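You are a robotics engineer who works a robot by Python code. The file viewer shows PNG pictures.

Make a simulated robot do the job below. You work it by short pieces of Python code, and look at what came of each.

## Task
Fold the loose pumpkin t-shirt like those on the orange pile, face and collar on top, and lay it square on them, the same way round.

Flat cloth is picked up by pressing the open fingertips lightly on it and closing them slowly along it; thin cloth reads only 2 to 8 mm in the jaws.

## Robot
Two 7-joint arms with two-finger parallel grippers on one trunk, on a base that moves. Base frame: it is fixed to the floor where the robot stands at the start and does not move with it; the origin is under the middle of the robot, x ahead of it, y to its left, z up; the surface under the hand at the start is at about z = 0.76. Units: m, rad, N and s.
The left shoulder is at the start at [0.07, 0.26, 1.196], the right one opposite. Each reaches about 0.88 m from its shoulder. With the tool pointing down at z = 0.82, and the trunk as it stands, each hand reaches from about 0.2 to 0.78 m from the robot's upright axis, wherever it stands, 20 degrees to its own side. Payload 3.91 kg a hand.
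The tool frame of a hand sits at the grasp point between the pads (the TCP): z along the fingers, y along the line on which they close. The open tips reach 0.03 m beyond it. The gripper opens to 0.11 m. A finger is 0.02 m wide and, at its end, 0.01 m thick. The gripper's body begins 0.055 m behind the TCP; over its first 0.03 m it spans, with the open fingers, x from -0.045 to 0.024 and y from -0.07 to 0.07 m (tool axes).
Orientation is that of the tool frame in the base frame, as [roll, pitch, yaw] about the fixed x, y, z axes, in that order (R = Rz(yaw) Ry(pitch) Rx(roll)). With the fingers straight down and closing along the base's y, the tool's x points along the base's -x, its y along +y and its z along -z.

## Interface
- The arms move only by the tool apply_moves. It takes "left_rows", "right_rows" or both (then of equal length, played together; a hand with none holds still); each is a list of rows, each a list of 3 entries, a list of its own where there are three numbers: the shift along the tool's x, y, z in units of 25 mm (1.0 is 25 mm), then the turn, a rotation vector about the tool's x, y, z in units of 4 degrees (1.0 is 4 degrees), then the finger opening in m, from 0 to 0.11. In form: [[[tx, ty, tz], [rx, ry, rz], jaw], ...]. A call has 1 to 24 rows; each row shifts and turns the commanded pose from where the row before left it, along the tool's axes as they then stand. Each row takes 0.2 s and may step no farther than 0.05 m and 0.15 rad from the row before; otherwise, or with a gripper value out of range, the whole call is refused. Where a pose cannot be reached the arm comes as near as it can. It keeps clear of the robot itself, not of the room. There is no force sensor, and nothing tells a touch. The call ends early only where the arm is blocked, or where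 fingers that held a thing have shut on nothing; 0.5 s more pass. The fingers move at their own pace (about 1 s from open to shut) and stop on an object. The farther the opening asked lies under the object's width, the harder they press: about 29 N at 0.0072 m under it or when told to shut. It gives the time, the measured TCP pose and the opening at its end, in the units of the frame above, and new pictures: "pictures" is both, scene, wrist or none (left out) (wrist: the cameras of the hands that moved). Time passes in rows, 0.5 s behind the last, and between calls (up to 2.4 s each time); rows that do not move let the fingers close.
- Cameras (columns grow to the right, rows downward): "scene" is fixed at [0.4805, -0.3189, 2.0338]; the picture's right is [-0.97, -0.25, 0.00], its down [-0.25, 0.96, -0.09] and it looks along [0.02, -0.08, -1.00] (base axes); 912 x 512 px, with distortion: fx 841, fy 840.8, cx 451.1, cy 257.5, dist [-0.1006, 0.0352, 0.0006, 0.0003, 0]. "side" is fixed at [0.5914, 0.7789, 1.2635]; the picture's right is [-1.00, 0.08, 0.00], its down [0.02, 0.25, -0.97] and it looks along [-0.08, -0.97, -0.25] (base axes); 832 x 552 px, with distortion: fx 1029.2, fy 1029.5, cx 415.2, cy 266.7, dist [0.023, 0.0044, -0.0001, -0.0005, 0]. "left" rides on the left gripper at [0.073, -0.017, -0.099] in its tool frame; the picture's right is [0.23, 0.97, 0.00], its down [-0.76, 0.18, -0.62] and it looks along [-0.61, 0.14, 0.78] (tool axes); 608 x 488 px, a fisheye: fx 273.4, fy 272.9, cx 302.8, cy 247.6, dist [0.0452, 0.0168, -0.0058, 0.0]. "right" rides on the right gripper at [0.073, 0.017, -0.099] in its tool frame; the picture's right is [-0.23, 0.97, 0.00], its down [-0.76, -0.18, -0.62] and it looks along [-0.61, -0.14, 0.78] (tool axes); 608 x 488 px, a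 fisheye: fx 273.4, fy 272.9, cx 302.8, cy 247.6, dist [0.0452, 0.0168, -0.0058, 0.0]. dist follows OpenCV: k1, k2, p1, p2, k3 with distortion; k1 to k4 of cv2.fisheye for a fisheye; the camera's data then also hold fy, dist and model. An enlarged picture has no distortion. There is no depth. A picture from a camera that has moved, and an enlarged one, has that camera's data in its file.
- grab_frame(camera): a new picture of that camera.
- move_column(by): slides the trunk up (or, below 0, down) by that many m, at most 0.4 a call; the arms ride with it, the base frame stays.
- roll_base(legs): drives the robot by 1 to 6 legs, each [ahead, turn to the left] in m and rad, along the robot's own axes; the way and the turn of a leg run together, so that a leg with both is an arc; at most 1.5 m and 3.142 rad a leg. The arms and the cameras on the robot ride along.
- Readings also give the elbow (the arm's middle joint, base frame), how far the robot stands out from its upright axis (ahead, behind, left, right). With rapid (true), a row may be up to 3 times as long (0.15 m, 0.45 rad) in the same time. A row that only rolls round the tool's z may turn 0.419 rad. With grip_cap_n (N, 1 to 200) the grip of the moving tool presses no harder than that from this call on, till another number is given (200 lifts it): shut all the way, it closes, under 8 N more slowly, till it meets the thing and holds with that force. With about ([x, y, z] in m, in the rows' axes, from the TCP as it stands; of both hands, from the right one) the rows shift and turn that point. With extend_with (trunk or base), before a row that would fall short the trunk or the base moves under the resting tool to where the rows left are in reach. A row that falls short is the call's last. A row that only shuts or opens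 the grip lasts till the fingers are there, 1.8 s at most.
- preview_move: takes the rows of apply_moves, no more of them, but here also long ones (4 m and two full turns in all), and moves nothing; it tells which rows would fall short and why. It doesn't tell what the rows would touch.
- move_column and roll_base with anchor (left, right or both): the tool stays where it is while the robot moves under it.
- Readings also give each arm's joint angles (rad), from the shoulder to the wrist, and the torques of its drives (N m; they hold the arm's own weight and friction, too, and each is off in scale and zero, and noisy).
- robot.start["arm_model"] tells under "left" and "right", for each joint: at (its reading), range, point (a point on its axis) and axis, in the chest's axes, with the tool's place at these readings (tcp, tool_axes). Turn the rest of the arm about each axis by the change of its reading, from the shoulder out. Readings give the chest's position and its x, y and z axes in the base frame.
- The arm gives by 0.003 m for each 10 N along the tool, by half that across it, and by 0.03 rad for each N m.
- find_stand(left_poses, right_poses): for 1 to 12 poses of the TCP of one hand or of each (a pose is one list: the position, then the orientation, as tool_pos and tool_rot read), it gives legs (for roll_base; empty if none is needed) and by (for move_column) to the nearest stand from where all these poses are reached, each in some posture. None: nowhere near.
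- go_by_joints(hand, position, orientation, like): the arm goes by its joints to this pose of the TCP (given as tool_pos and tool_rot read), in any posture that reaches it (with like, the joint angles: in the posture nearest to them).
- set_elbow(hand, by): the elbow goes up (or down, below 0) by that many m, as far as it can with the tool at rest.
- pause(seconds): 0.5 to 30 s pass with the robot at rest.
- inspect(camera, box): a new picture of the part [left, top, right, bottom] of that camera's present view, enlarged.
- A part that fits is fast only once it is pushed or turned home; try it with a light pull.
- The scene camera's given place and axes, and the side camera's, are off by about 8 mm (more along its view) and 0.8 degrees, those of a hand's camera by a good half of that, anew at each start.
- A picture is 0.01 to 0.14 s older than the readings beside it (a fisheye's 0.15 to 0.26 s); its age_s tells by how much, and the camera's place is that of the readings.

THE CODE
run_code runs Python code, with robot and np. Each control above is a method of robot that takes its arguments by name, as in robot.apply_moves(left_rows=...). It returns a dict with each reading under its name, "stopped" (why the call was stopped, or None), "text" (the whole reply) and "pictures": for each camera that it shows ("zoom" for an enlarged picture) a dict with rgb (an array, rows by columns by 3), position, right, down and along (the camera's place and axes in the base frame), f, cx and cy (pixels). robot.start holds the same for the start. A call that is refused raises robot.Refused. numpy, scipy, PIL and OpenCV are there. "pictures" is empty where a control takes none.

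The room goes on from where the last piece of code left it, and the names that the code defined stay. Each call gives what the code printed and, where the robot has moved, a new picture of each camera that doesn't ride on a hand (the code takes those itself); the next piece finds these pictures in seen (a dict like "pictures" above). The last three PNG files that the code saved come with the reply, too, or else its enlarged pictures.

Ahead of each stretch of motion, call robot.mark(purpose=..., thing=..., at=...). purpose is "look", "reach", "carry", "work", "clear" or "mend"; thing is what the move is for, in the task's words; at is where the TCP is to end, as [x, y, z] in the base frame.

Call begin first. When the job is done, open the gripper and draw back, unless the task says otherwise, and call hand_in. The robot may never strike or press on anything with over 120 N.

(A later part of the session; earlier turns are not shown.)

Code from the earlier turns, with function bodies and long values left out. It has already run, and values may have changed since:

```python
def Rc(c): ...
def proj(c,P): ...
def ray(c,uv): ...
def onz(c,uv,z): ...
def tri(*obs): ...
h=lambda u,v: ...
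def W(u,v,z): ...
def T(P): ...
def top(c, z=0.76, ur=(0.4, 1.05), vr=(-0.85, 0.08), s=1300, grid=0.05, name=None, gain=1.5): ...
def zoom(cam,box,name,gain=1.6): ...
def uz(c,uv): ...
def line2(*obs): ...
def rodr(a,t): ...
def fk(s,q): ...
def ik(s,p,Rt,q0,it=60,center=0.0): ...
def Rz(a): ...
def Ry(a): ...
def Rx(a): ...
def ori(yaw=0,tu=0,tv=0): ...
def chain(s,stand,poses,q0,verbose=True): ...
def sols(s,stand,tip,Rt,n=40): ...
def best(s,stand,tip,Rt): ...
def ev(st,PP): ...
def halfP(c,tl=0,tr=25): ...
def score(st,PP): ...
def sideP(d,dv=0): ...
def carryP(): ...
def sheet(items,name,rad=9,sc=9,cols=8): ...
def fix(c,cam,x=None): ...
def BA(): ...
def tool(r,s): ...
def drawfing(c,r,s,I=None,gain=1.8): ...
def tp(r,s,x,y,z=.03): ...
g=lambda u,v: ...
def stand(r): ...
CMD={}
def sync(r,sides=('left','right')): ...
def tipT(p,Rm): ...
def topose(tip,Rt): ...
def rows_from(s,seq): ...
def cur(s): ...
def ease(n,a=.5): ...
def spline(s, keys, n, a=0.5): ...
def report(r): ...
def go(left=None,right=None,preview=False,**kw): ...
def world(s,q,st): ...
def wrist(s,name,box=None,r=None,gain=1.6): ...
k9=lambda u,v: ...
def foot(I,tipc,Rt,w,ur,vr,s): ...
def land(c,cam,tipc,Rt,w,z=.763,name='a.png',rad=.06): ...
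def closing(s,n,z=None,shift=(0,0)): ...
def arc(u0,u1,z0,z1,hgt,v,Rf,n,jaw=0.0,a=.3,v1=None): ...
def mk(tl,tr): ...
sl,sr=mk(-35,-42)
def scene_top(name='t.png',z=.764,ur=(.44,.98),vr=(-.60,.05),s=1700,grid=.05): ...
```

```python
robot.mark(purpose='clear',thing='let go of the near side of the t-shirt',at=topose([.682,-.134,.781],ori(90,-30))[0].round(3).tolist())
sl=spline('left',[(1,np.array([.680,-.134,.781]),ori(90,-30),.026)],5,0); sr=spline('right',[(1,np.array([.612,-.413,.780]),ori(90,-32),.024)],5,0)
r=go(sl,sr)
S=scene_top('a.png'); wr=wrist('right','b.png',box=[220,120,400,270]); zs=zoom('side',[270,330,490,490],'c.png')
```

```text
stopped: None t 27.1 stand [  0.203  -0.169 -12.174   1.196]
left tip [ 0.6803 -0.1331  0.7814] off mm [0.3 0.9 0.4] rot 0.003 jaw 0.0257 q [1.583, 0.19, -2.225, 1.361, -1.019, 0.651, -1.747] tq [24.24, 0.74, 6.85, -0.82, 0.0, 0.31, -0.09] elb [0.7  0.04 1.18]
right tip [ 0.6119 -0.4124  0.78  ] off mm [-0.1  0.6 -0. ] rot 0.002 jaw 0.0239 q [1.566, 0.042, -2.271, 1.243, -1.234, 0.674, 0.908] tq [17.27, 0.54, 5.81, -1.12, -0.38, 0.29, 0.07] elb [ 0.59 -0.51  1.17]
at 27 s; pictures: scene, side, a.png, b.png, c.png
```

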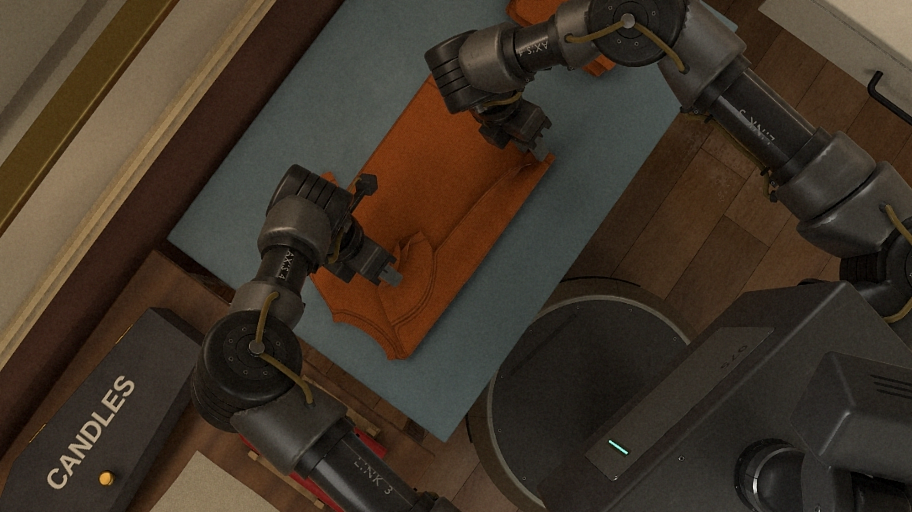

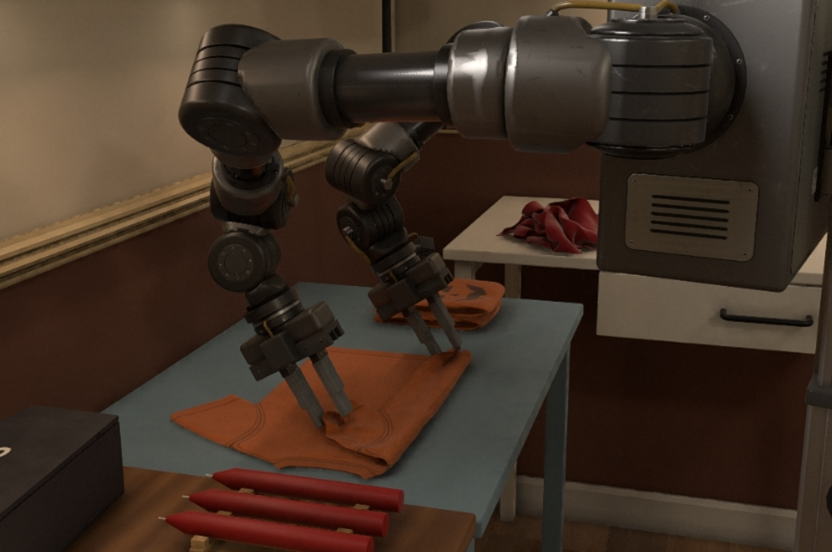

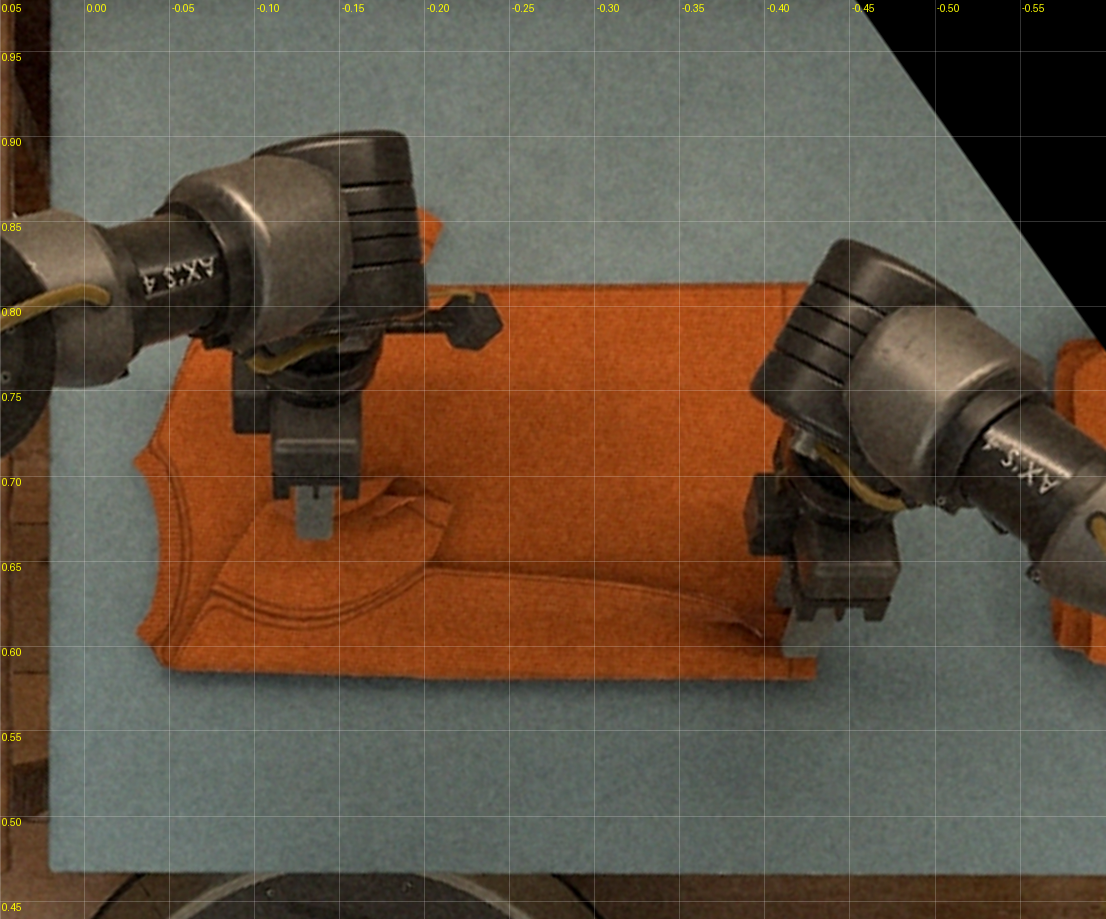

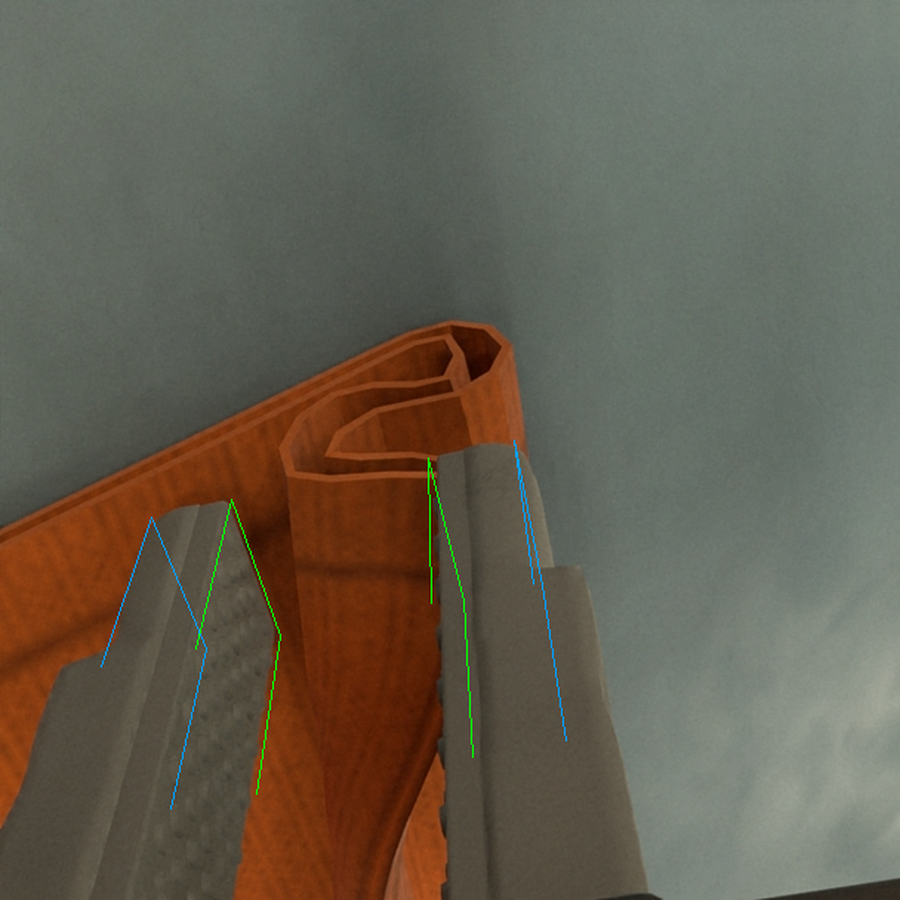

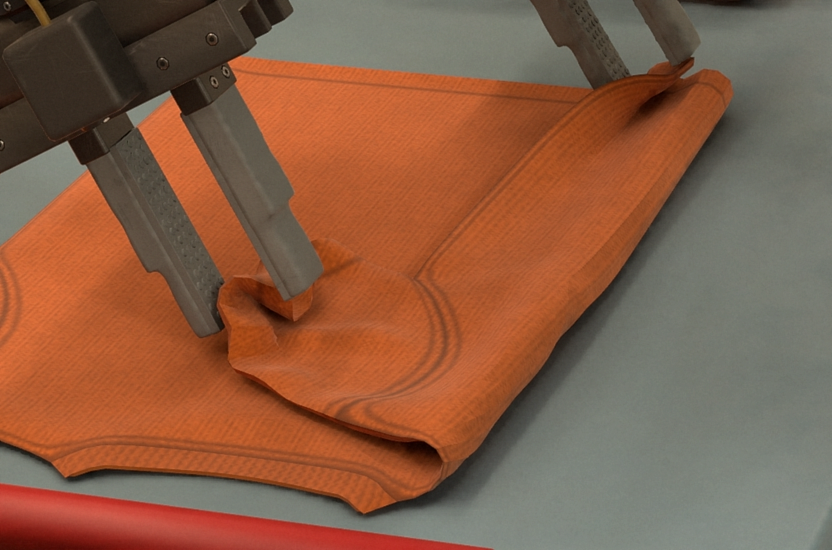

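```python
robot.mark(purpose='work',thing='stroke the near flap of the t-shirt flat',at=topose([.75,-.134,.788],ori(90,-8))[0].round(3).tolist())
sl=spline('left',[(.35,np.array([.702,-.134,.779]),ori(90,-20),.026),(.75,np.array([.730,-.134,.779]),ori(90,-12),.026),(1,np.array([.750,-.134,.786]),ori(90,-8),.026)],9,.3)
sr=spline('right',[(.35,np.array([.630,-.413,.780]),ori(90,-24),.024),(.75,np.array([.655,-.413,.780]),ori(90,-16),.024),(1,np.array([.675,-.413,.786]),ori(90,-12),.024)],9,.3)
r=go(sl,sr)
S=scene_top('a.png'); wr=wrist('right','b.png',box=[220,120,440,290]); zs=zoom('side',[270,330,490,490],'c.png')
```

```text
stopped: None t 29.4 stand [  0.203  -0.169 -12.174   1.196]
left tip [ 0.7499 -0.1329  0.7858] off mm [-0.1  1.1 -0.2] rot 0.002 jaw 0.0257 q [1.655, 0.227, -2.213, 1.48, -0.969, 0.278, -1.662] tq [24.36, 0.82, 7.22, -1.08, -0.03, 0.14, -0.04] elb [0.7  0.05 1.21]
right tip [ 0.6749 -0.4126  0.7863] off mm [-0.1  0.4  0.3] rot 0.005 jaw 0.0239 q [1.62, 0.147, -2.162, 1.401, -1.107, 0.326, 1.038] tq [17.41, 0.56, 7.04, -1.02, -0.13, 0.12, 0.03] elb [ 0.58 -0.55  1.2 ]
at 29 s; pictures: scene, side, a.png, b.png, c.png
```

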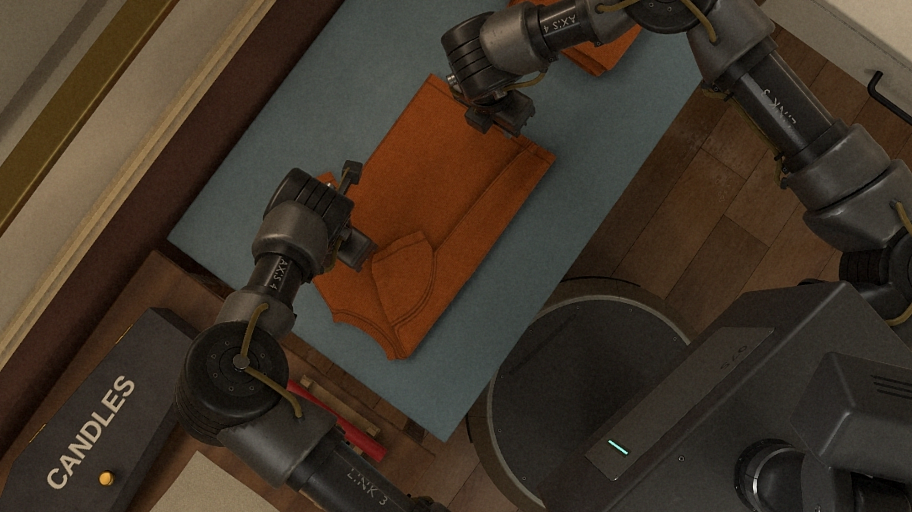

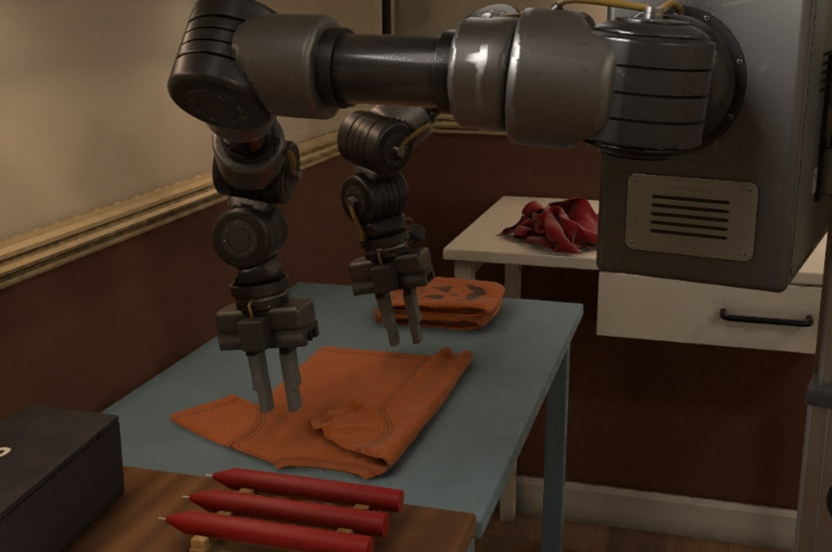

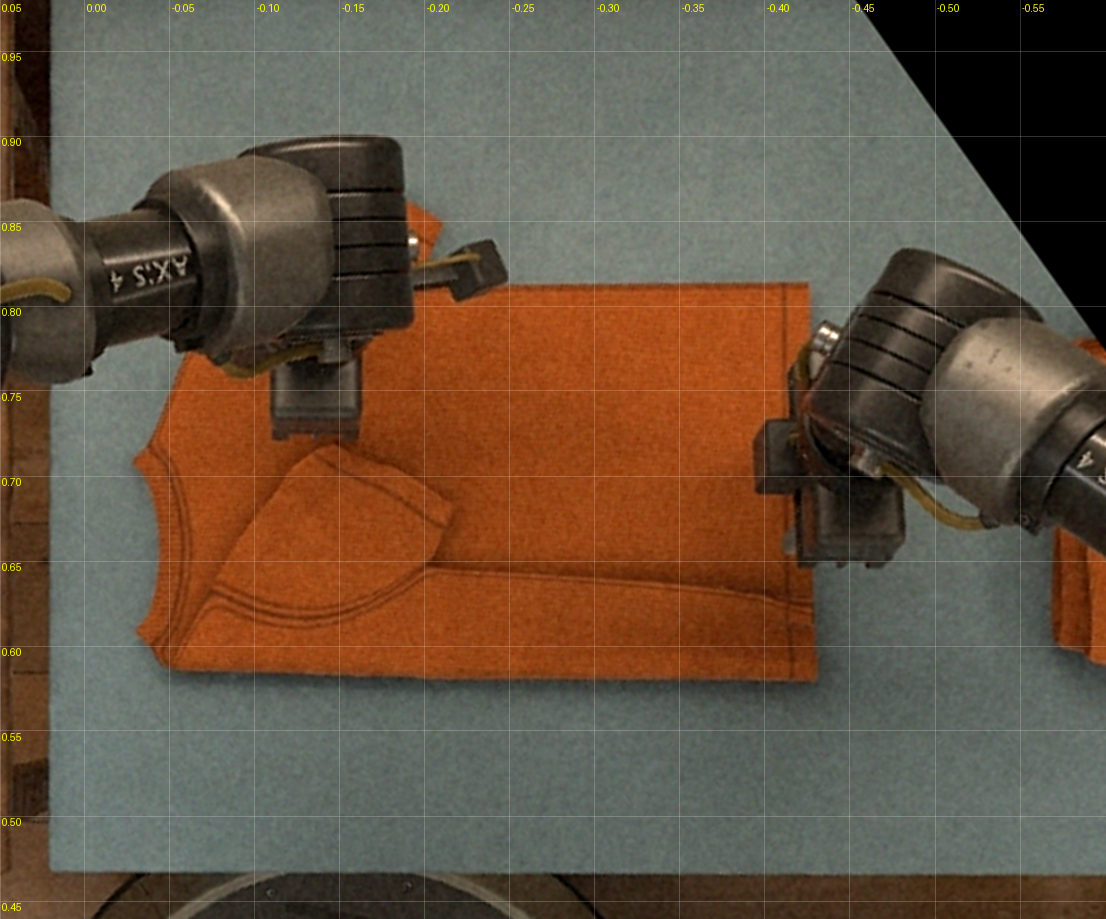

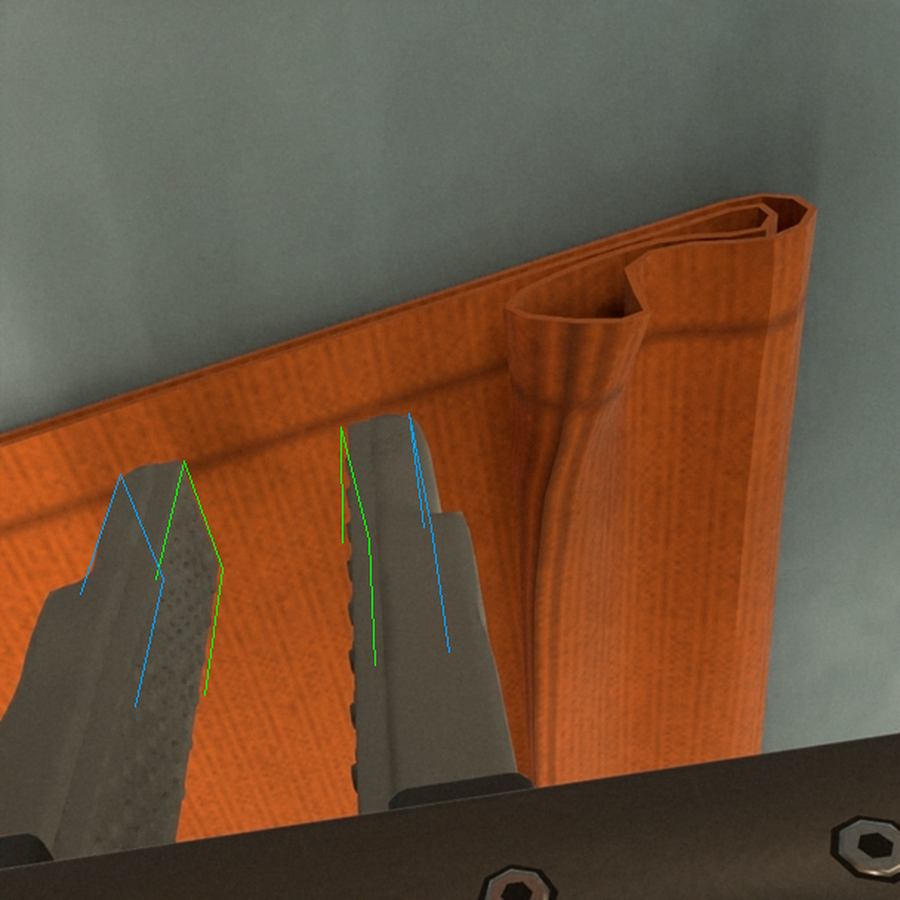

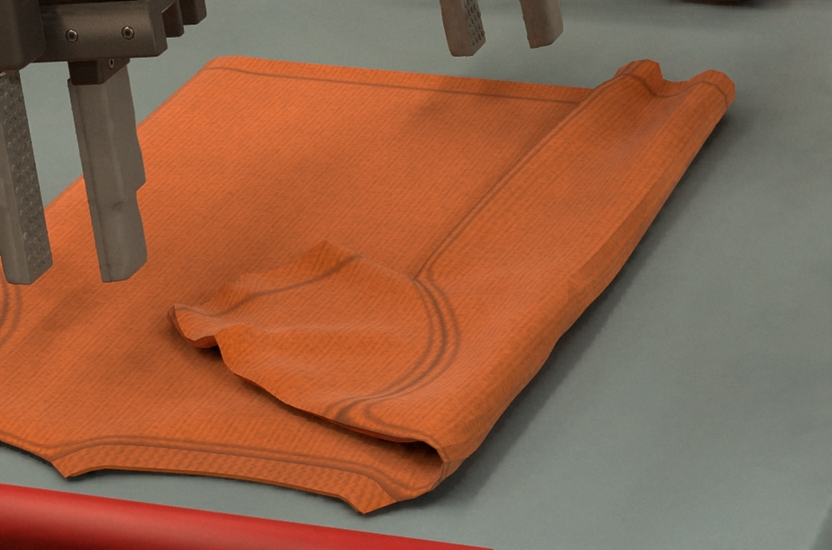

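```python
print(T(onz(fix(seen['side'],'side'),(170,417),.762)), T(onz(fix(seen['scene'],'scene'),(431.5,73),.763)))
gl=np.array([.876,-.134,.773]); gr=np.array([.7945,-.412,.773])
sl=spline('left',[(.5,np.array([.82,-.134,.790]),ori(90,-3),.027),(1,gl,ori(90),.029)],7); sr=spline('right',[(.5,np.array([.74,-.412,.790]),ori(90,-5),.026),(1,gr,ori(90),.028)],7)
pv=go(sl,sr,preview=True)
if 'every row' in pv['text']:
    robot.mark(purpose='reach',thing='far sleeve and hem corner of the t-shirt',at=topose(gl,ori(90))[0].round(3).tolist())
    r=go(sl,sr)
    wl=wrist('left','x.png'); wr=wrist('right','x.png')
    land(wl,'left',gl,ori(90),.029); land(wr,'right',gr,ori(90),.028,name='b.png'); S=scene_top('c.png')
```

```text
[ 0.8964976  -0.12336544  0.762     ] [ 0.8123697  -0.42613847  0.763     ]
left_rows 7 max step 0.022 0.030
right_rows 7 max step 0.020 0.041
every row is in reach
stopped: None t 31.3 stand [  0.203  -0.17  -12.174   1.195]
left tip [ 0.8763 -0.1336  0.7733] off mm [0.3 0.4 0.3] rot 0.004 jaw 0.0289 q [1.545, 0.096, -2.217, 0.881, -1.026, 0.375, -2.028] tq [26.44, 0.97, 4.92, -2.68, 0.15, -0.18, -0.05] elb [0.7  0.   1.17]
right tip [ 0.7946 -0.4121  0.7728] off mm [ 0.1 -0.1 -0.2] rot 0.004 jaw 0.027 q [1.55, 0.002, -2.194, 0.942, -1.03, 0.33, 0.822] tq [19.11, 0.37, 5.77, -2.1, 0.08, -0.07, 0.09] elb [ 0.59 -0.5   1.17]
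at 31 s; pictures: scene, side, a.png, b.png, c.png
```

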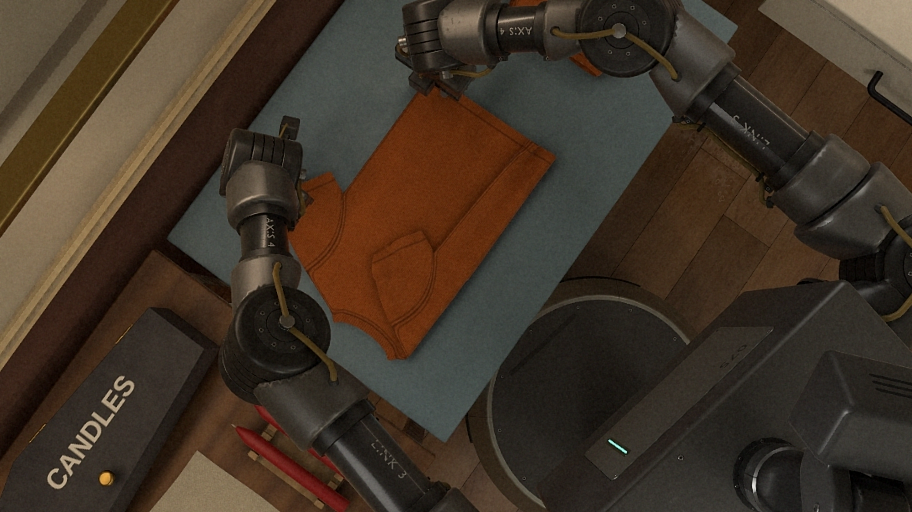

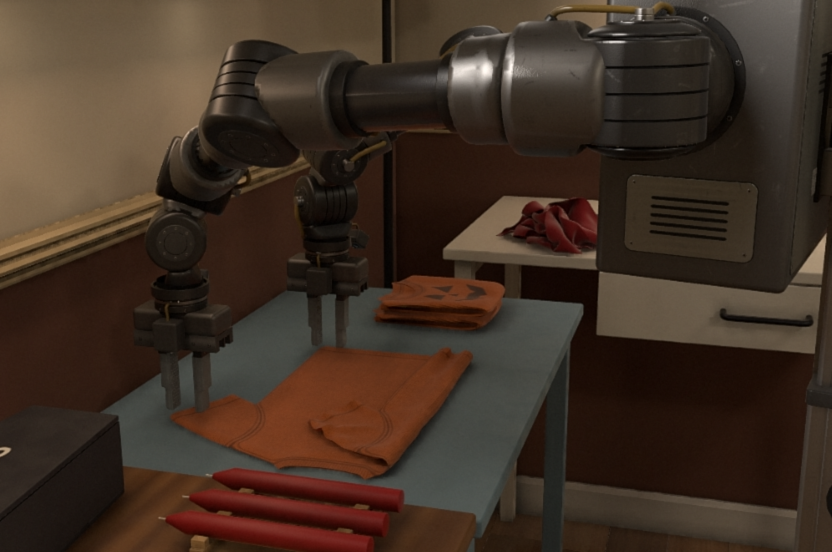

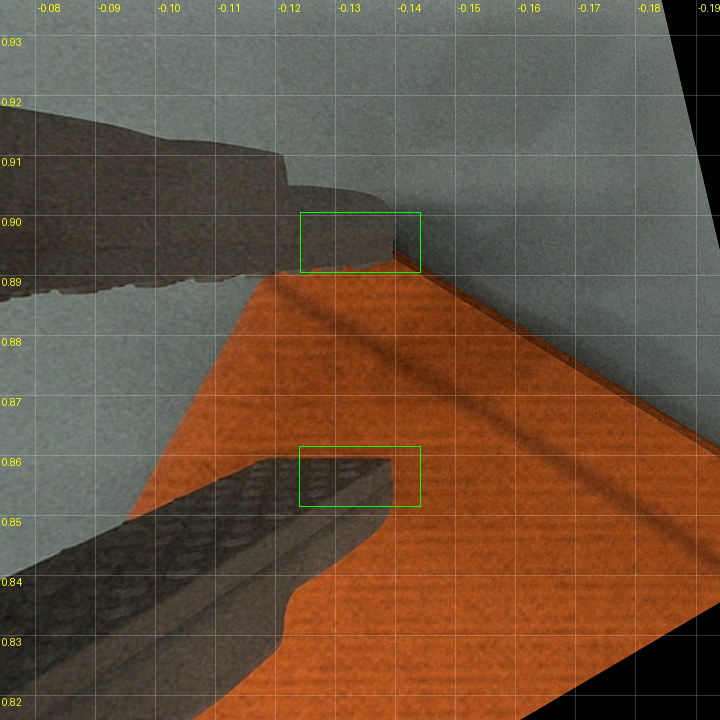

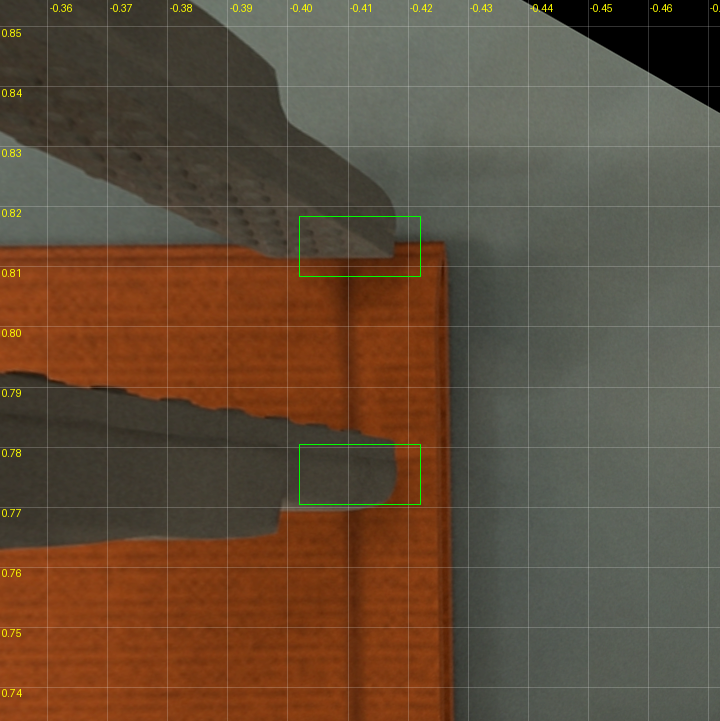

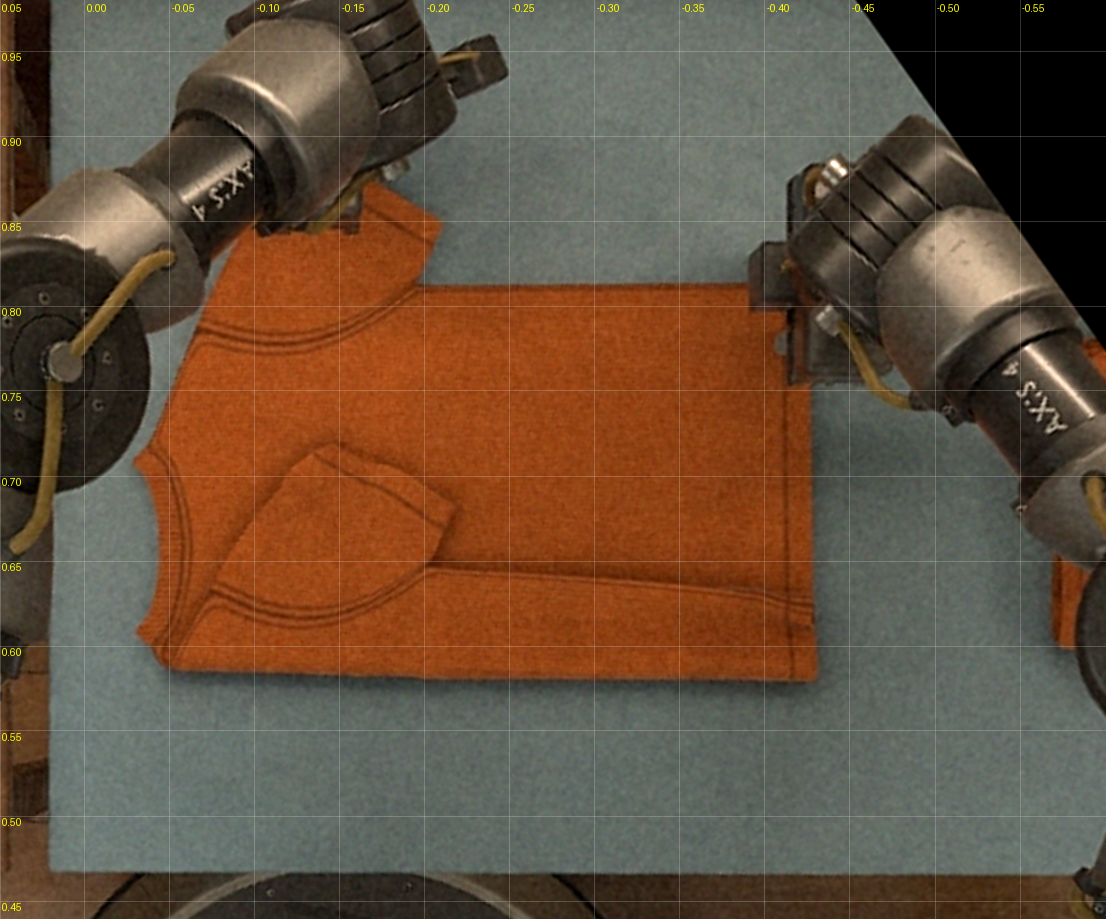

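```python
gl=np.array([.875,-.130,.7595]); gr=np.array([.7955,-.411,.7597])
robot.mark(purpose='work',thing='pinch the far side of the t-shirt',at=topose(gl,ori(90))[0].round(3).tolist())
sl=spline('left',[(1,gl,ori(90),.029)],4); sr=spline('right',[(1,gr,ori(90),.028)],4)
def closeseq(t0,Rt,j0,n,shift):
    out=[(t0,Rt,j0)]
    for k in range(1,n+1):
        j=j0*(1-k/n); f=min(1,(j0-j)/(j0-.004))
        out.append((t0+np.array(shift)*f,Rt,j))
    return out+[out[-1]]
sl+=closeseq(gl,ori(90),.029,7,(-.0125,0,0)); sr+=closeseq(gr,ori(90),.028,7,(-.012,0,0))
r=go(sl,sr)
wl=wrist('left','a.png'); wr=wrist('right','b.png'); zs=zoom('side',[140,370,260,460],'c.png')
def mk(tl,tr):
    return arc(.8625,.6665,.764,.787,.075,-.130,lambda t:ori(90,tl*t),18,v1=-.132), arc(.7835,.7125,.764,.779,.024,-.411,lambda t:ori(90,tr*t),18)
for tl,tr in ((35,45),(45,48)):
    print(tl,tr); go(*mk(tl,tr),preview=True)
```

```text
stopped: None t 34.6 stand [  0.202  -0.169 -12.174   1.195]
left tip [ 0.8628 -0.1294  0.7627] off mm [0.3 0.6 3.2] rot 0.005 jaw 0.0029 q [1.536, 0.134, -2.192, 0.97, -1.011, 0.309, -1.993] tq [22.52, 0.85, 4.3, -1.61, -0.14, 0.05, -0.09] elb [0.7  0.01 1.16]
right tip [ 0.7837 -0.4103  0.7626] off mm [0.2 0.7 2.9] rot 0.002 jaw 0.0 q [1.532, 0.021, -2.178, 0.984, -1.026, 0.29, 0.841] tq [15.54, 0.1, 4.14, -1.52, -0.1, 0.07, 0.04] elb [ 0.59 -0.5   1.16]
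35 45
left_rows 18 max step 0.021 0.039
right_rows 18 max step 0.009 0.050
every row is in reach
45 48
left_rows 18 max step 0.021 0.050
right_rows 18 max step 0.009 0.053
left hand would fall short: row 17, 18 (row 17: joint 3, 5 at its end (1 is at the shoulder); short by 0.008 m and 0.035 rad; another posture of the arm reaches the last pose; with extend_with the robot looks for a place from which the rows are in reach)
at 35 s; pictures: scene, side, a.png, b.png, c.png
```

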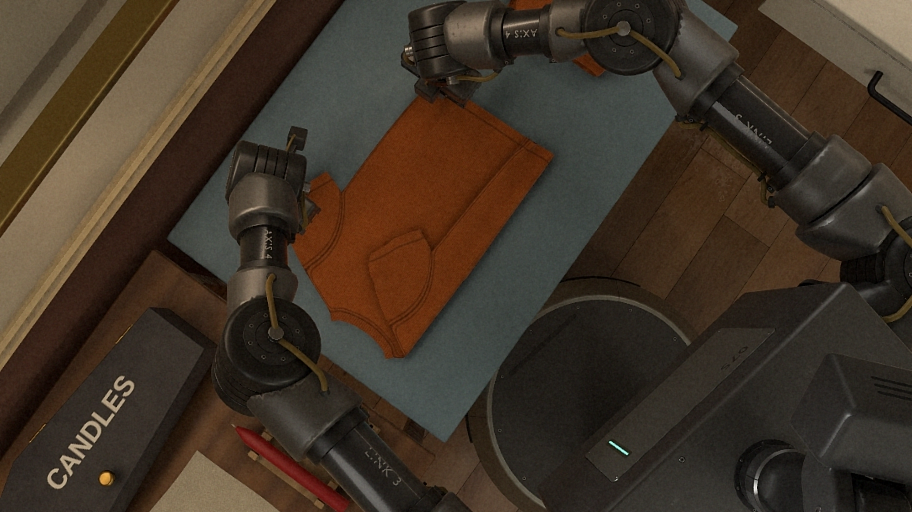

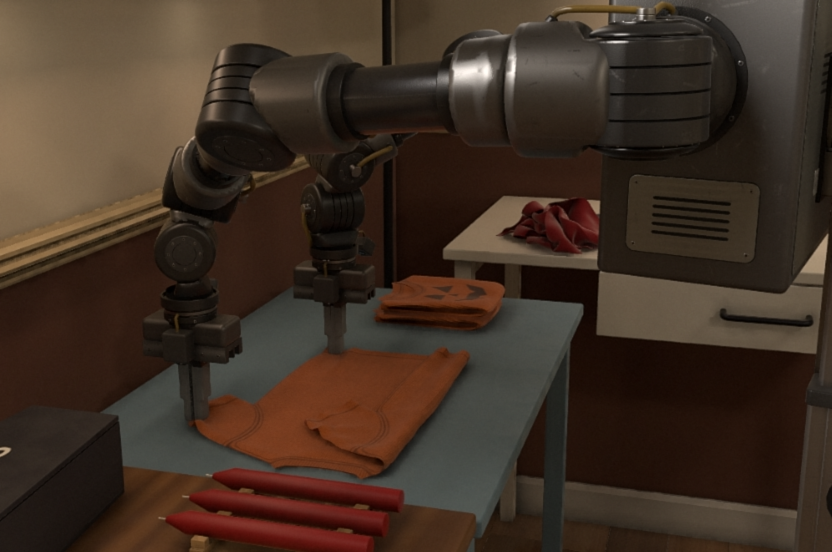

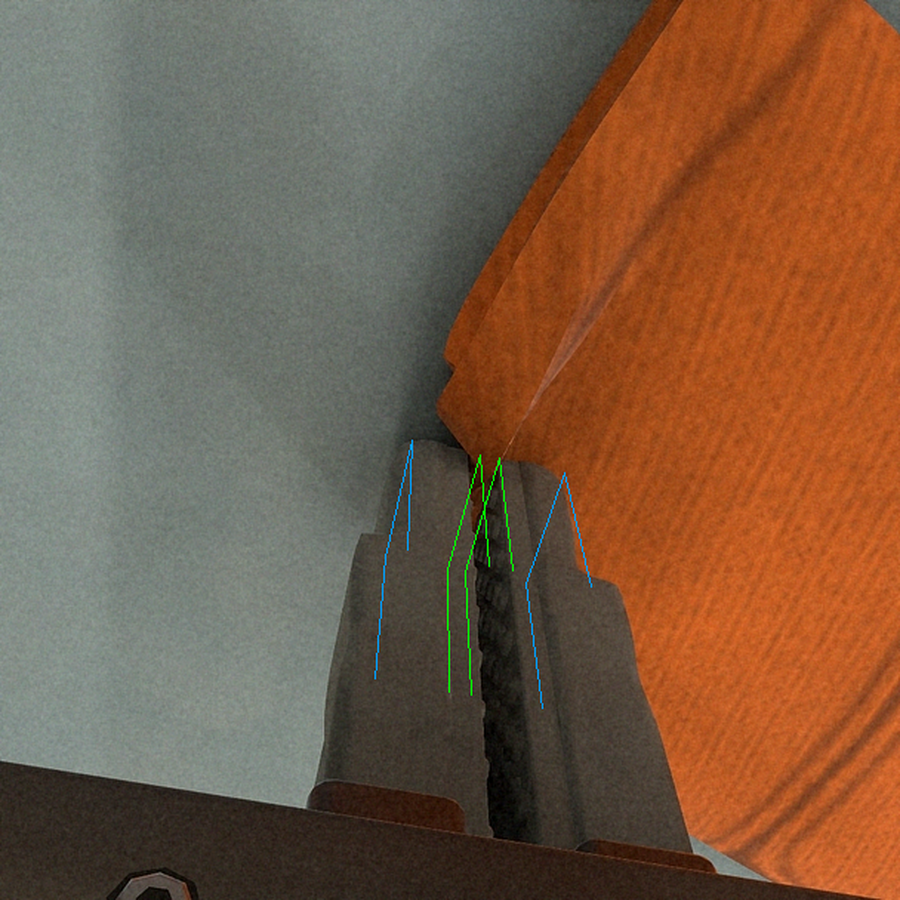

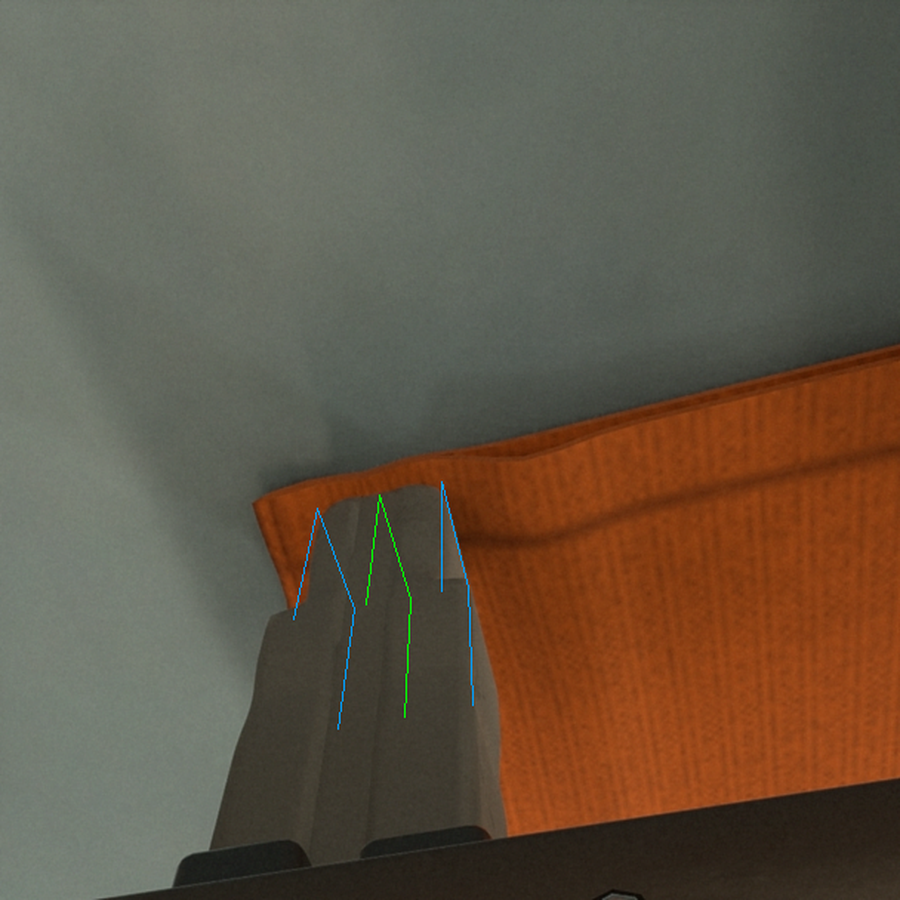

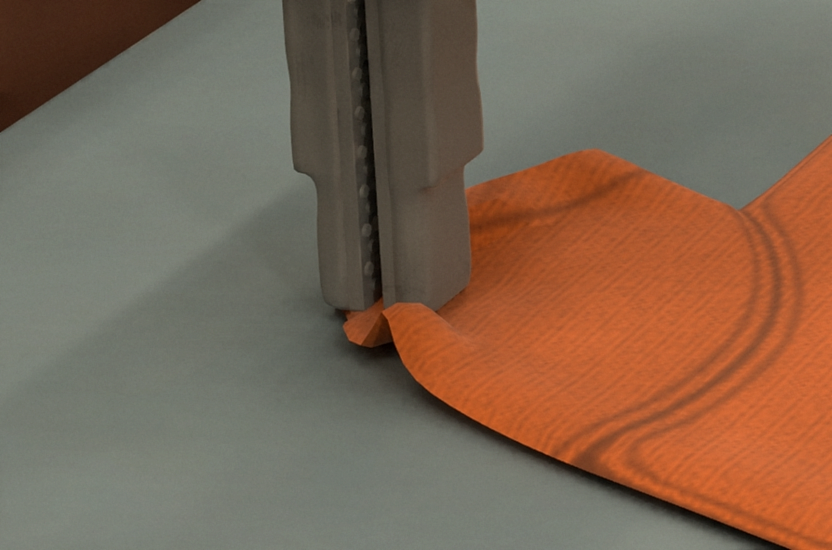

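```python
land(wr,'right',np.array([.787,-.411,.76]),ori(90),.037,name='a.png'); S=scene_top('b.png'); zs=zoom('side',[270,310,400,400],'c.png')
```

```text
at 35 s; pictures: a.png, b.png, c.png
```

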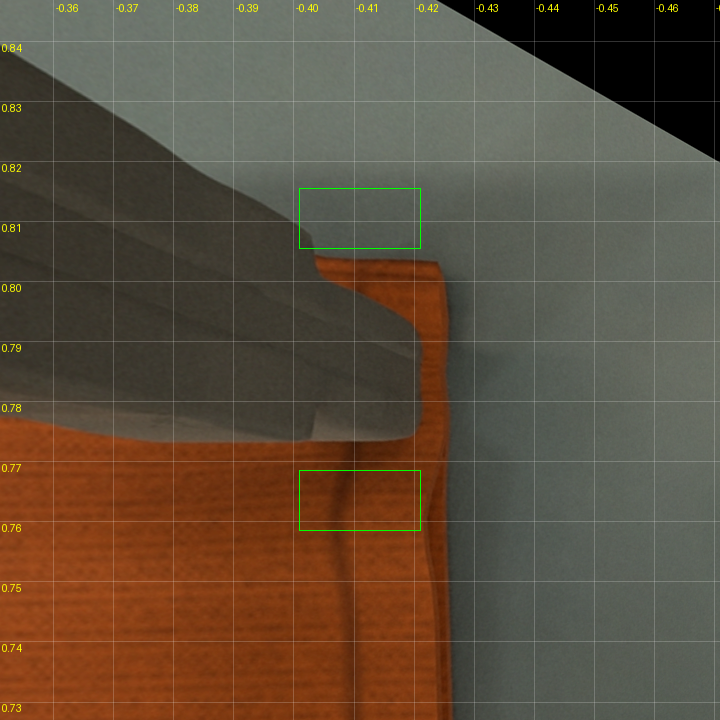

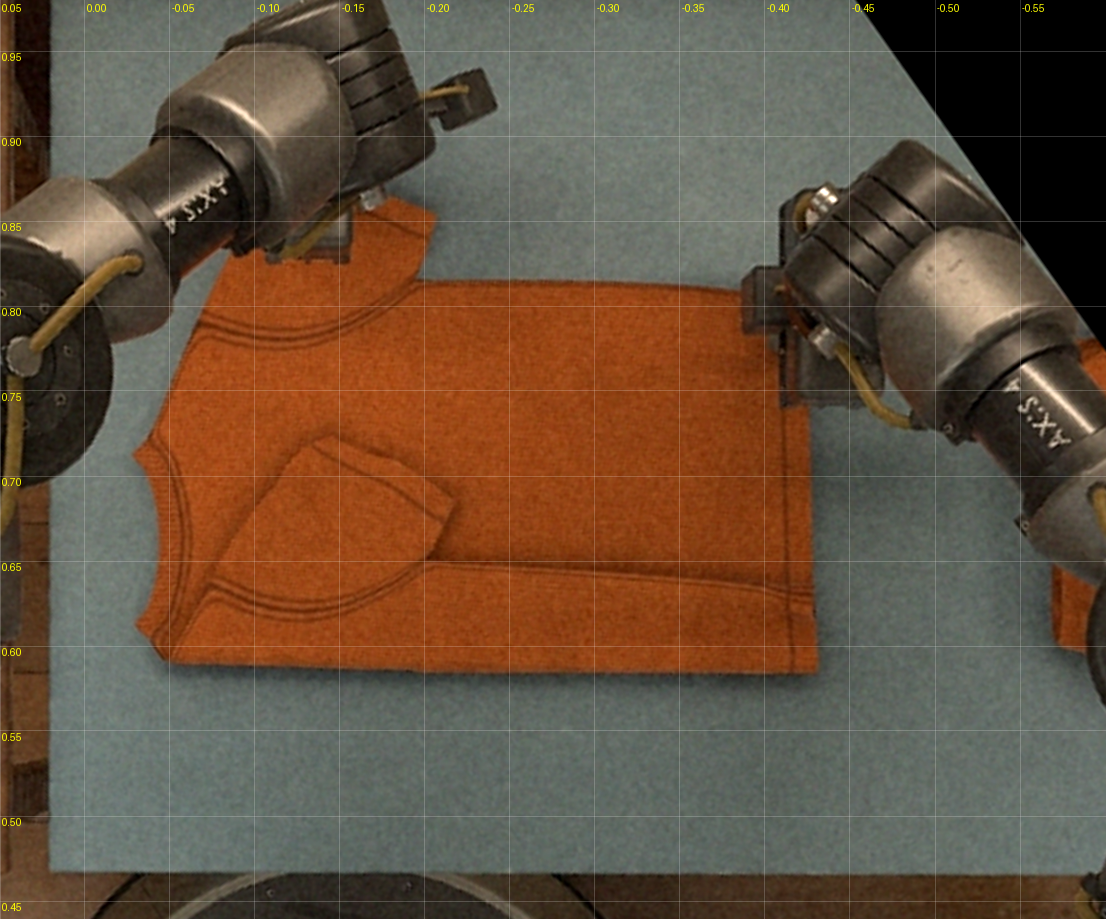

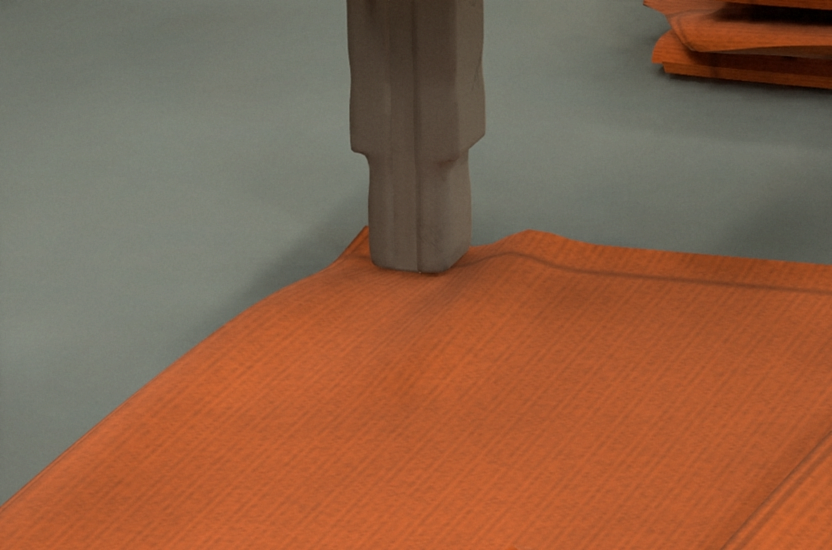

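```python
gr=np.array([.790,-.411,.772])
robot.mark(purpose='mend',thing='pinch the far hem corner anew',at=topose([.79,-.411,.76],ori(90))[0].round(3).tolist())
sr=spline('right',[(.4,np.array([.785,-.411,.770]),ori(90),.0),(1,gr,ori(90),.040)],5,0)
r=go(None,sr)
wr=wrist('right','b.png'); land(wr,'right',gr,ori(90),.040,name='a.png')
```

```text
stopped: None t 36.1 stand [  0.202  -0.169 -12.174   1.195]
left tip [ 0.8629 -0.1294  0.7627] off mm [0.4 0.6 3.2] rot 0.004 jaw 0.0029 q [1.536, 0.134, -2.192, 0.97, -1.012, 0.311, -1.993] tq [22.34, 0.65, 4.41, -1.71, 0.0, -0.1, -0.09] elb [0.7  0.02 1.16]
right tip [ 0.7896 -0.4105  0.7722] off mm [-0.4  0.5  0.2] rot 0.003 jaw 0.0403 q [1.546, 0.01, -2.178, 0.96, -1.04, 0.314, 0.827] tq [18.73, 0.63, 4.89, -2.35, -0.04, 0.05, 0.0] elb [ 0.59 -0.5   1.17]
at 36 s; pictures: scene, side, b.png, a.png
```

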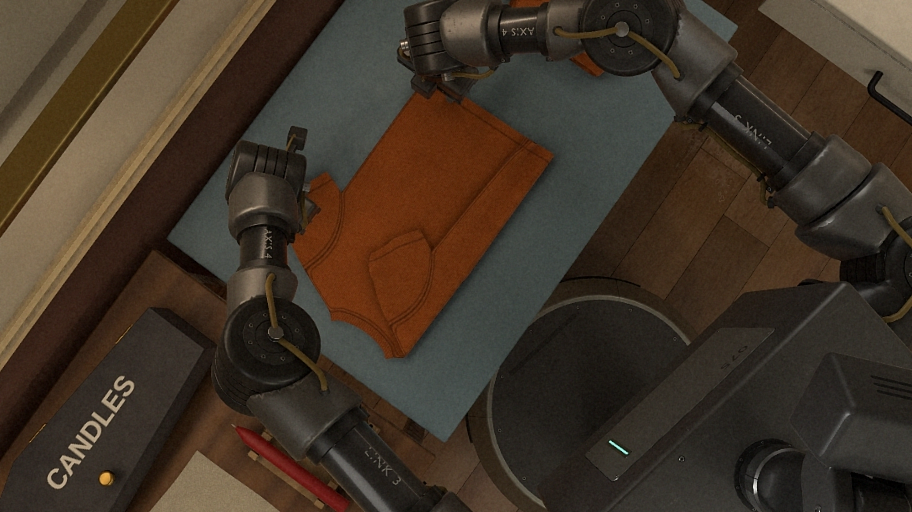

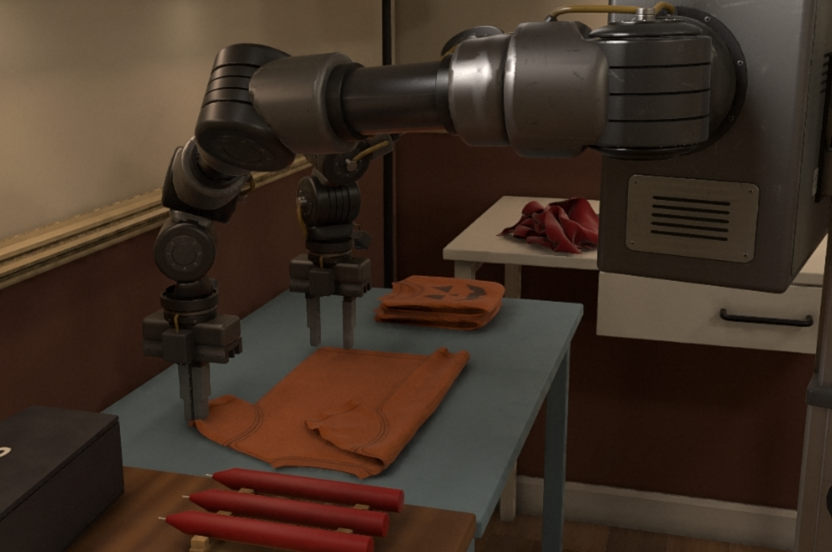

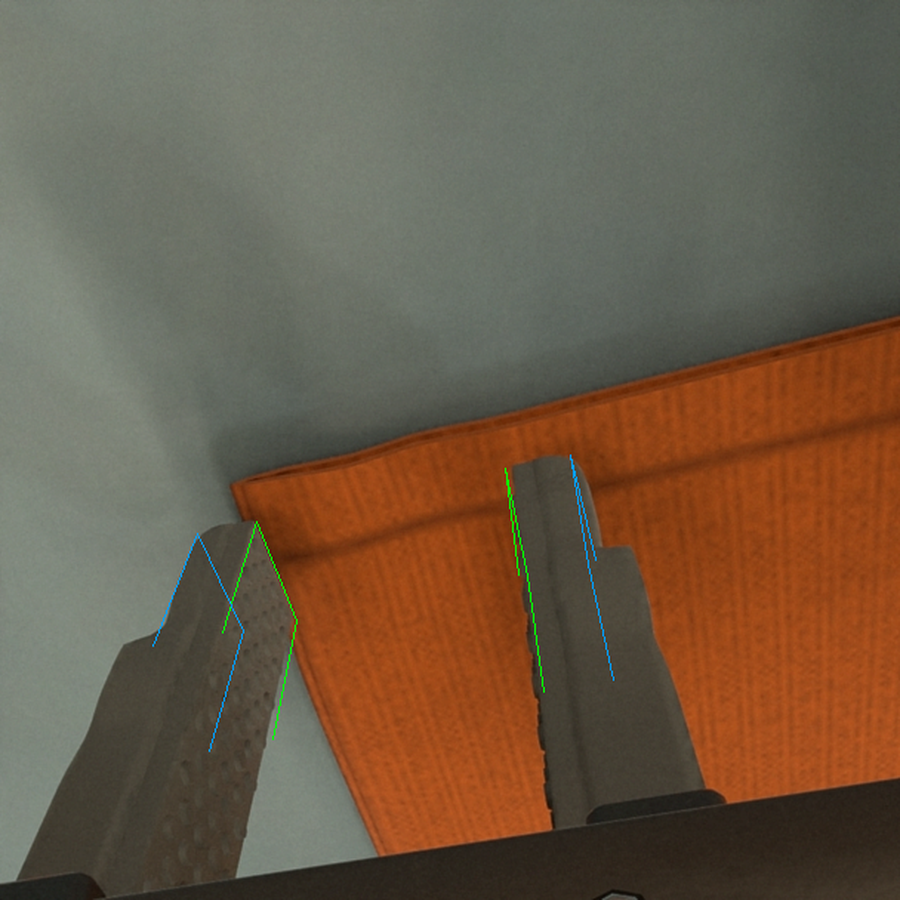

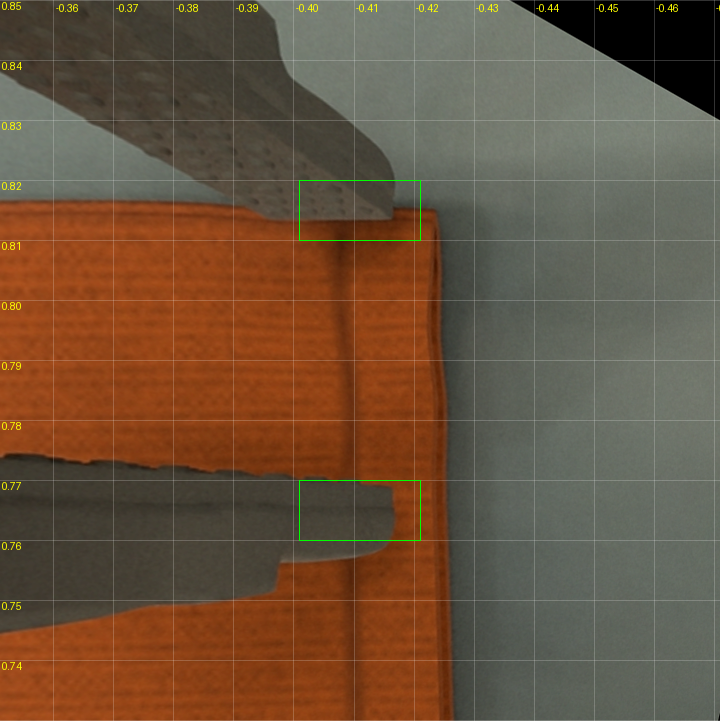

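```python
gr=np.array([.790,-.409,.7588])
sr=spline('right',[(1,gr,ori(90),.040)],3)+[(gr,ori(90),.040)]+closeseq(gr+[0,0,.0008],ori(90),.040,11,(-.006,0,0))[1:]
r=go(None,sr)
wr=wrist('right','a.png'); S=scene_top('b.png')
```

```text
stopped: None t 41.3 stand [  0.202  -0.169 -12.174   1.195]
left tip [ 0.8628 -0.1294  0.7627] off mm [0.3 0.6 3.2] rot 0.005 jaw 0.0029 q [1.536, 0.134, -2.192, 0.97, -1.011, 0.309, -1.993] tq [22.42, 0.71, 4.53, -1.75, -0.12, -0.04, -0.08] elb [0.7  0.01 1.16]
right tip [ 0.7846 -0.4087  0.7626] off mm [0.6 0.3 3. ] rot 0.004 jaw 0.0034 q [1.529, 0.016, -2.171, 0.976, -1.035, 0.284, 0.833] tq [15.63, 0.31, 4.36, -1.23, -0.17, 0.19, 0.0] elb [ 0.59 -0.5   1.16]
at 41 s; pictures: scene, side, a.png, b.png
```

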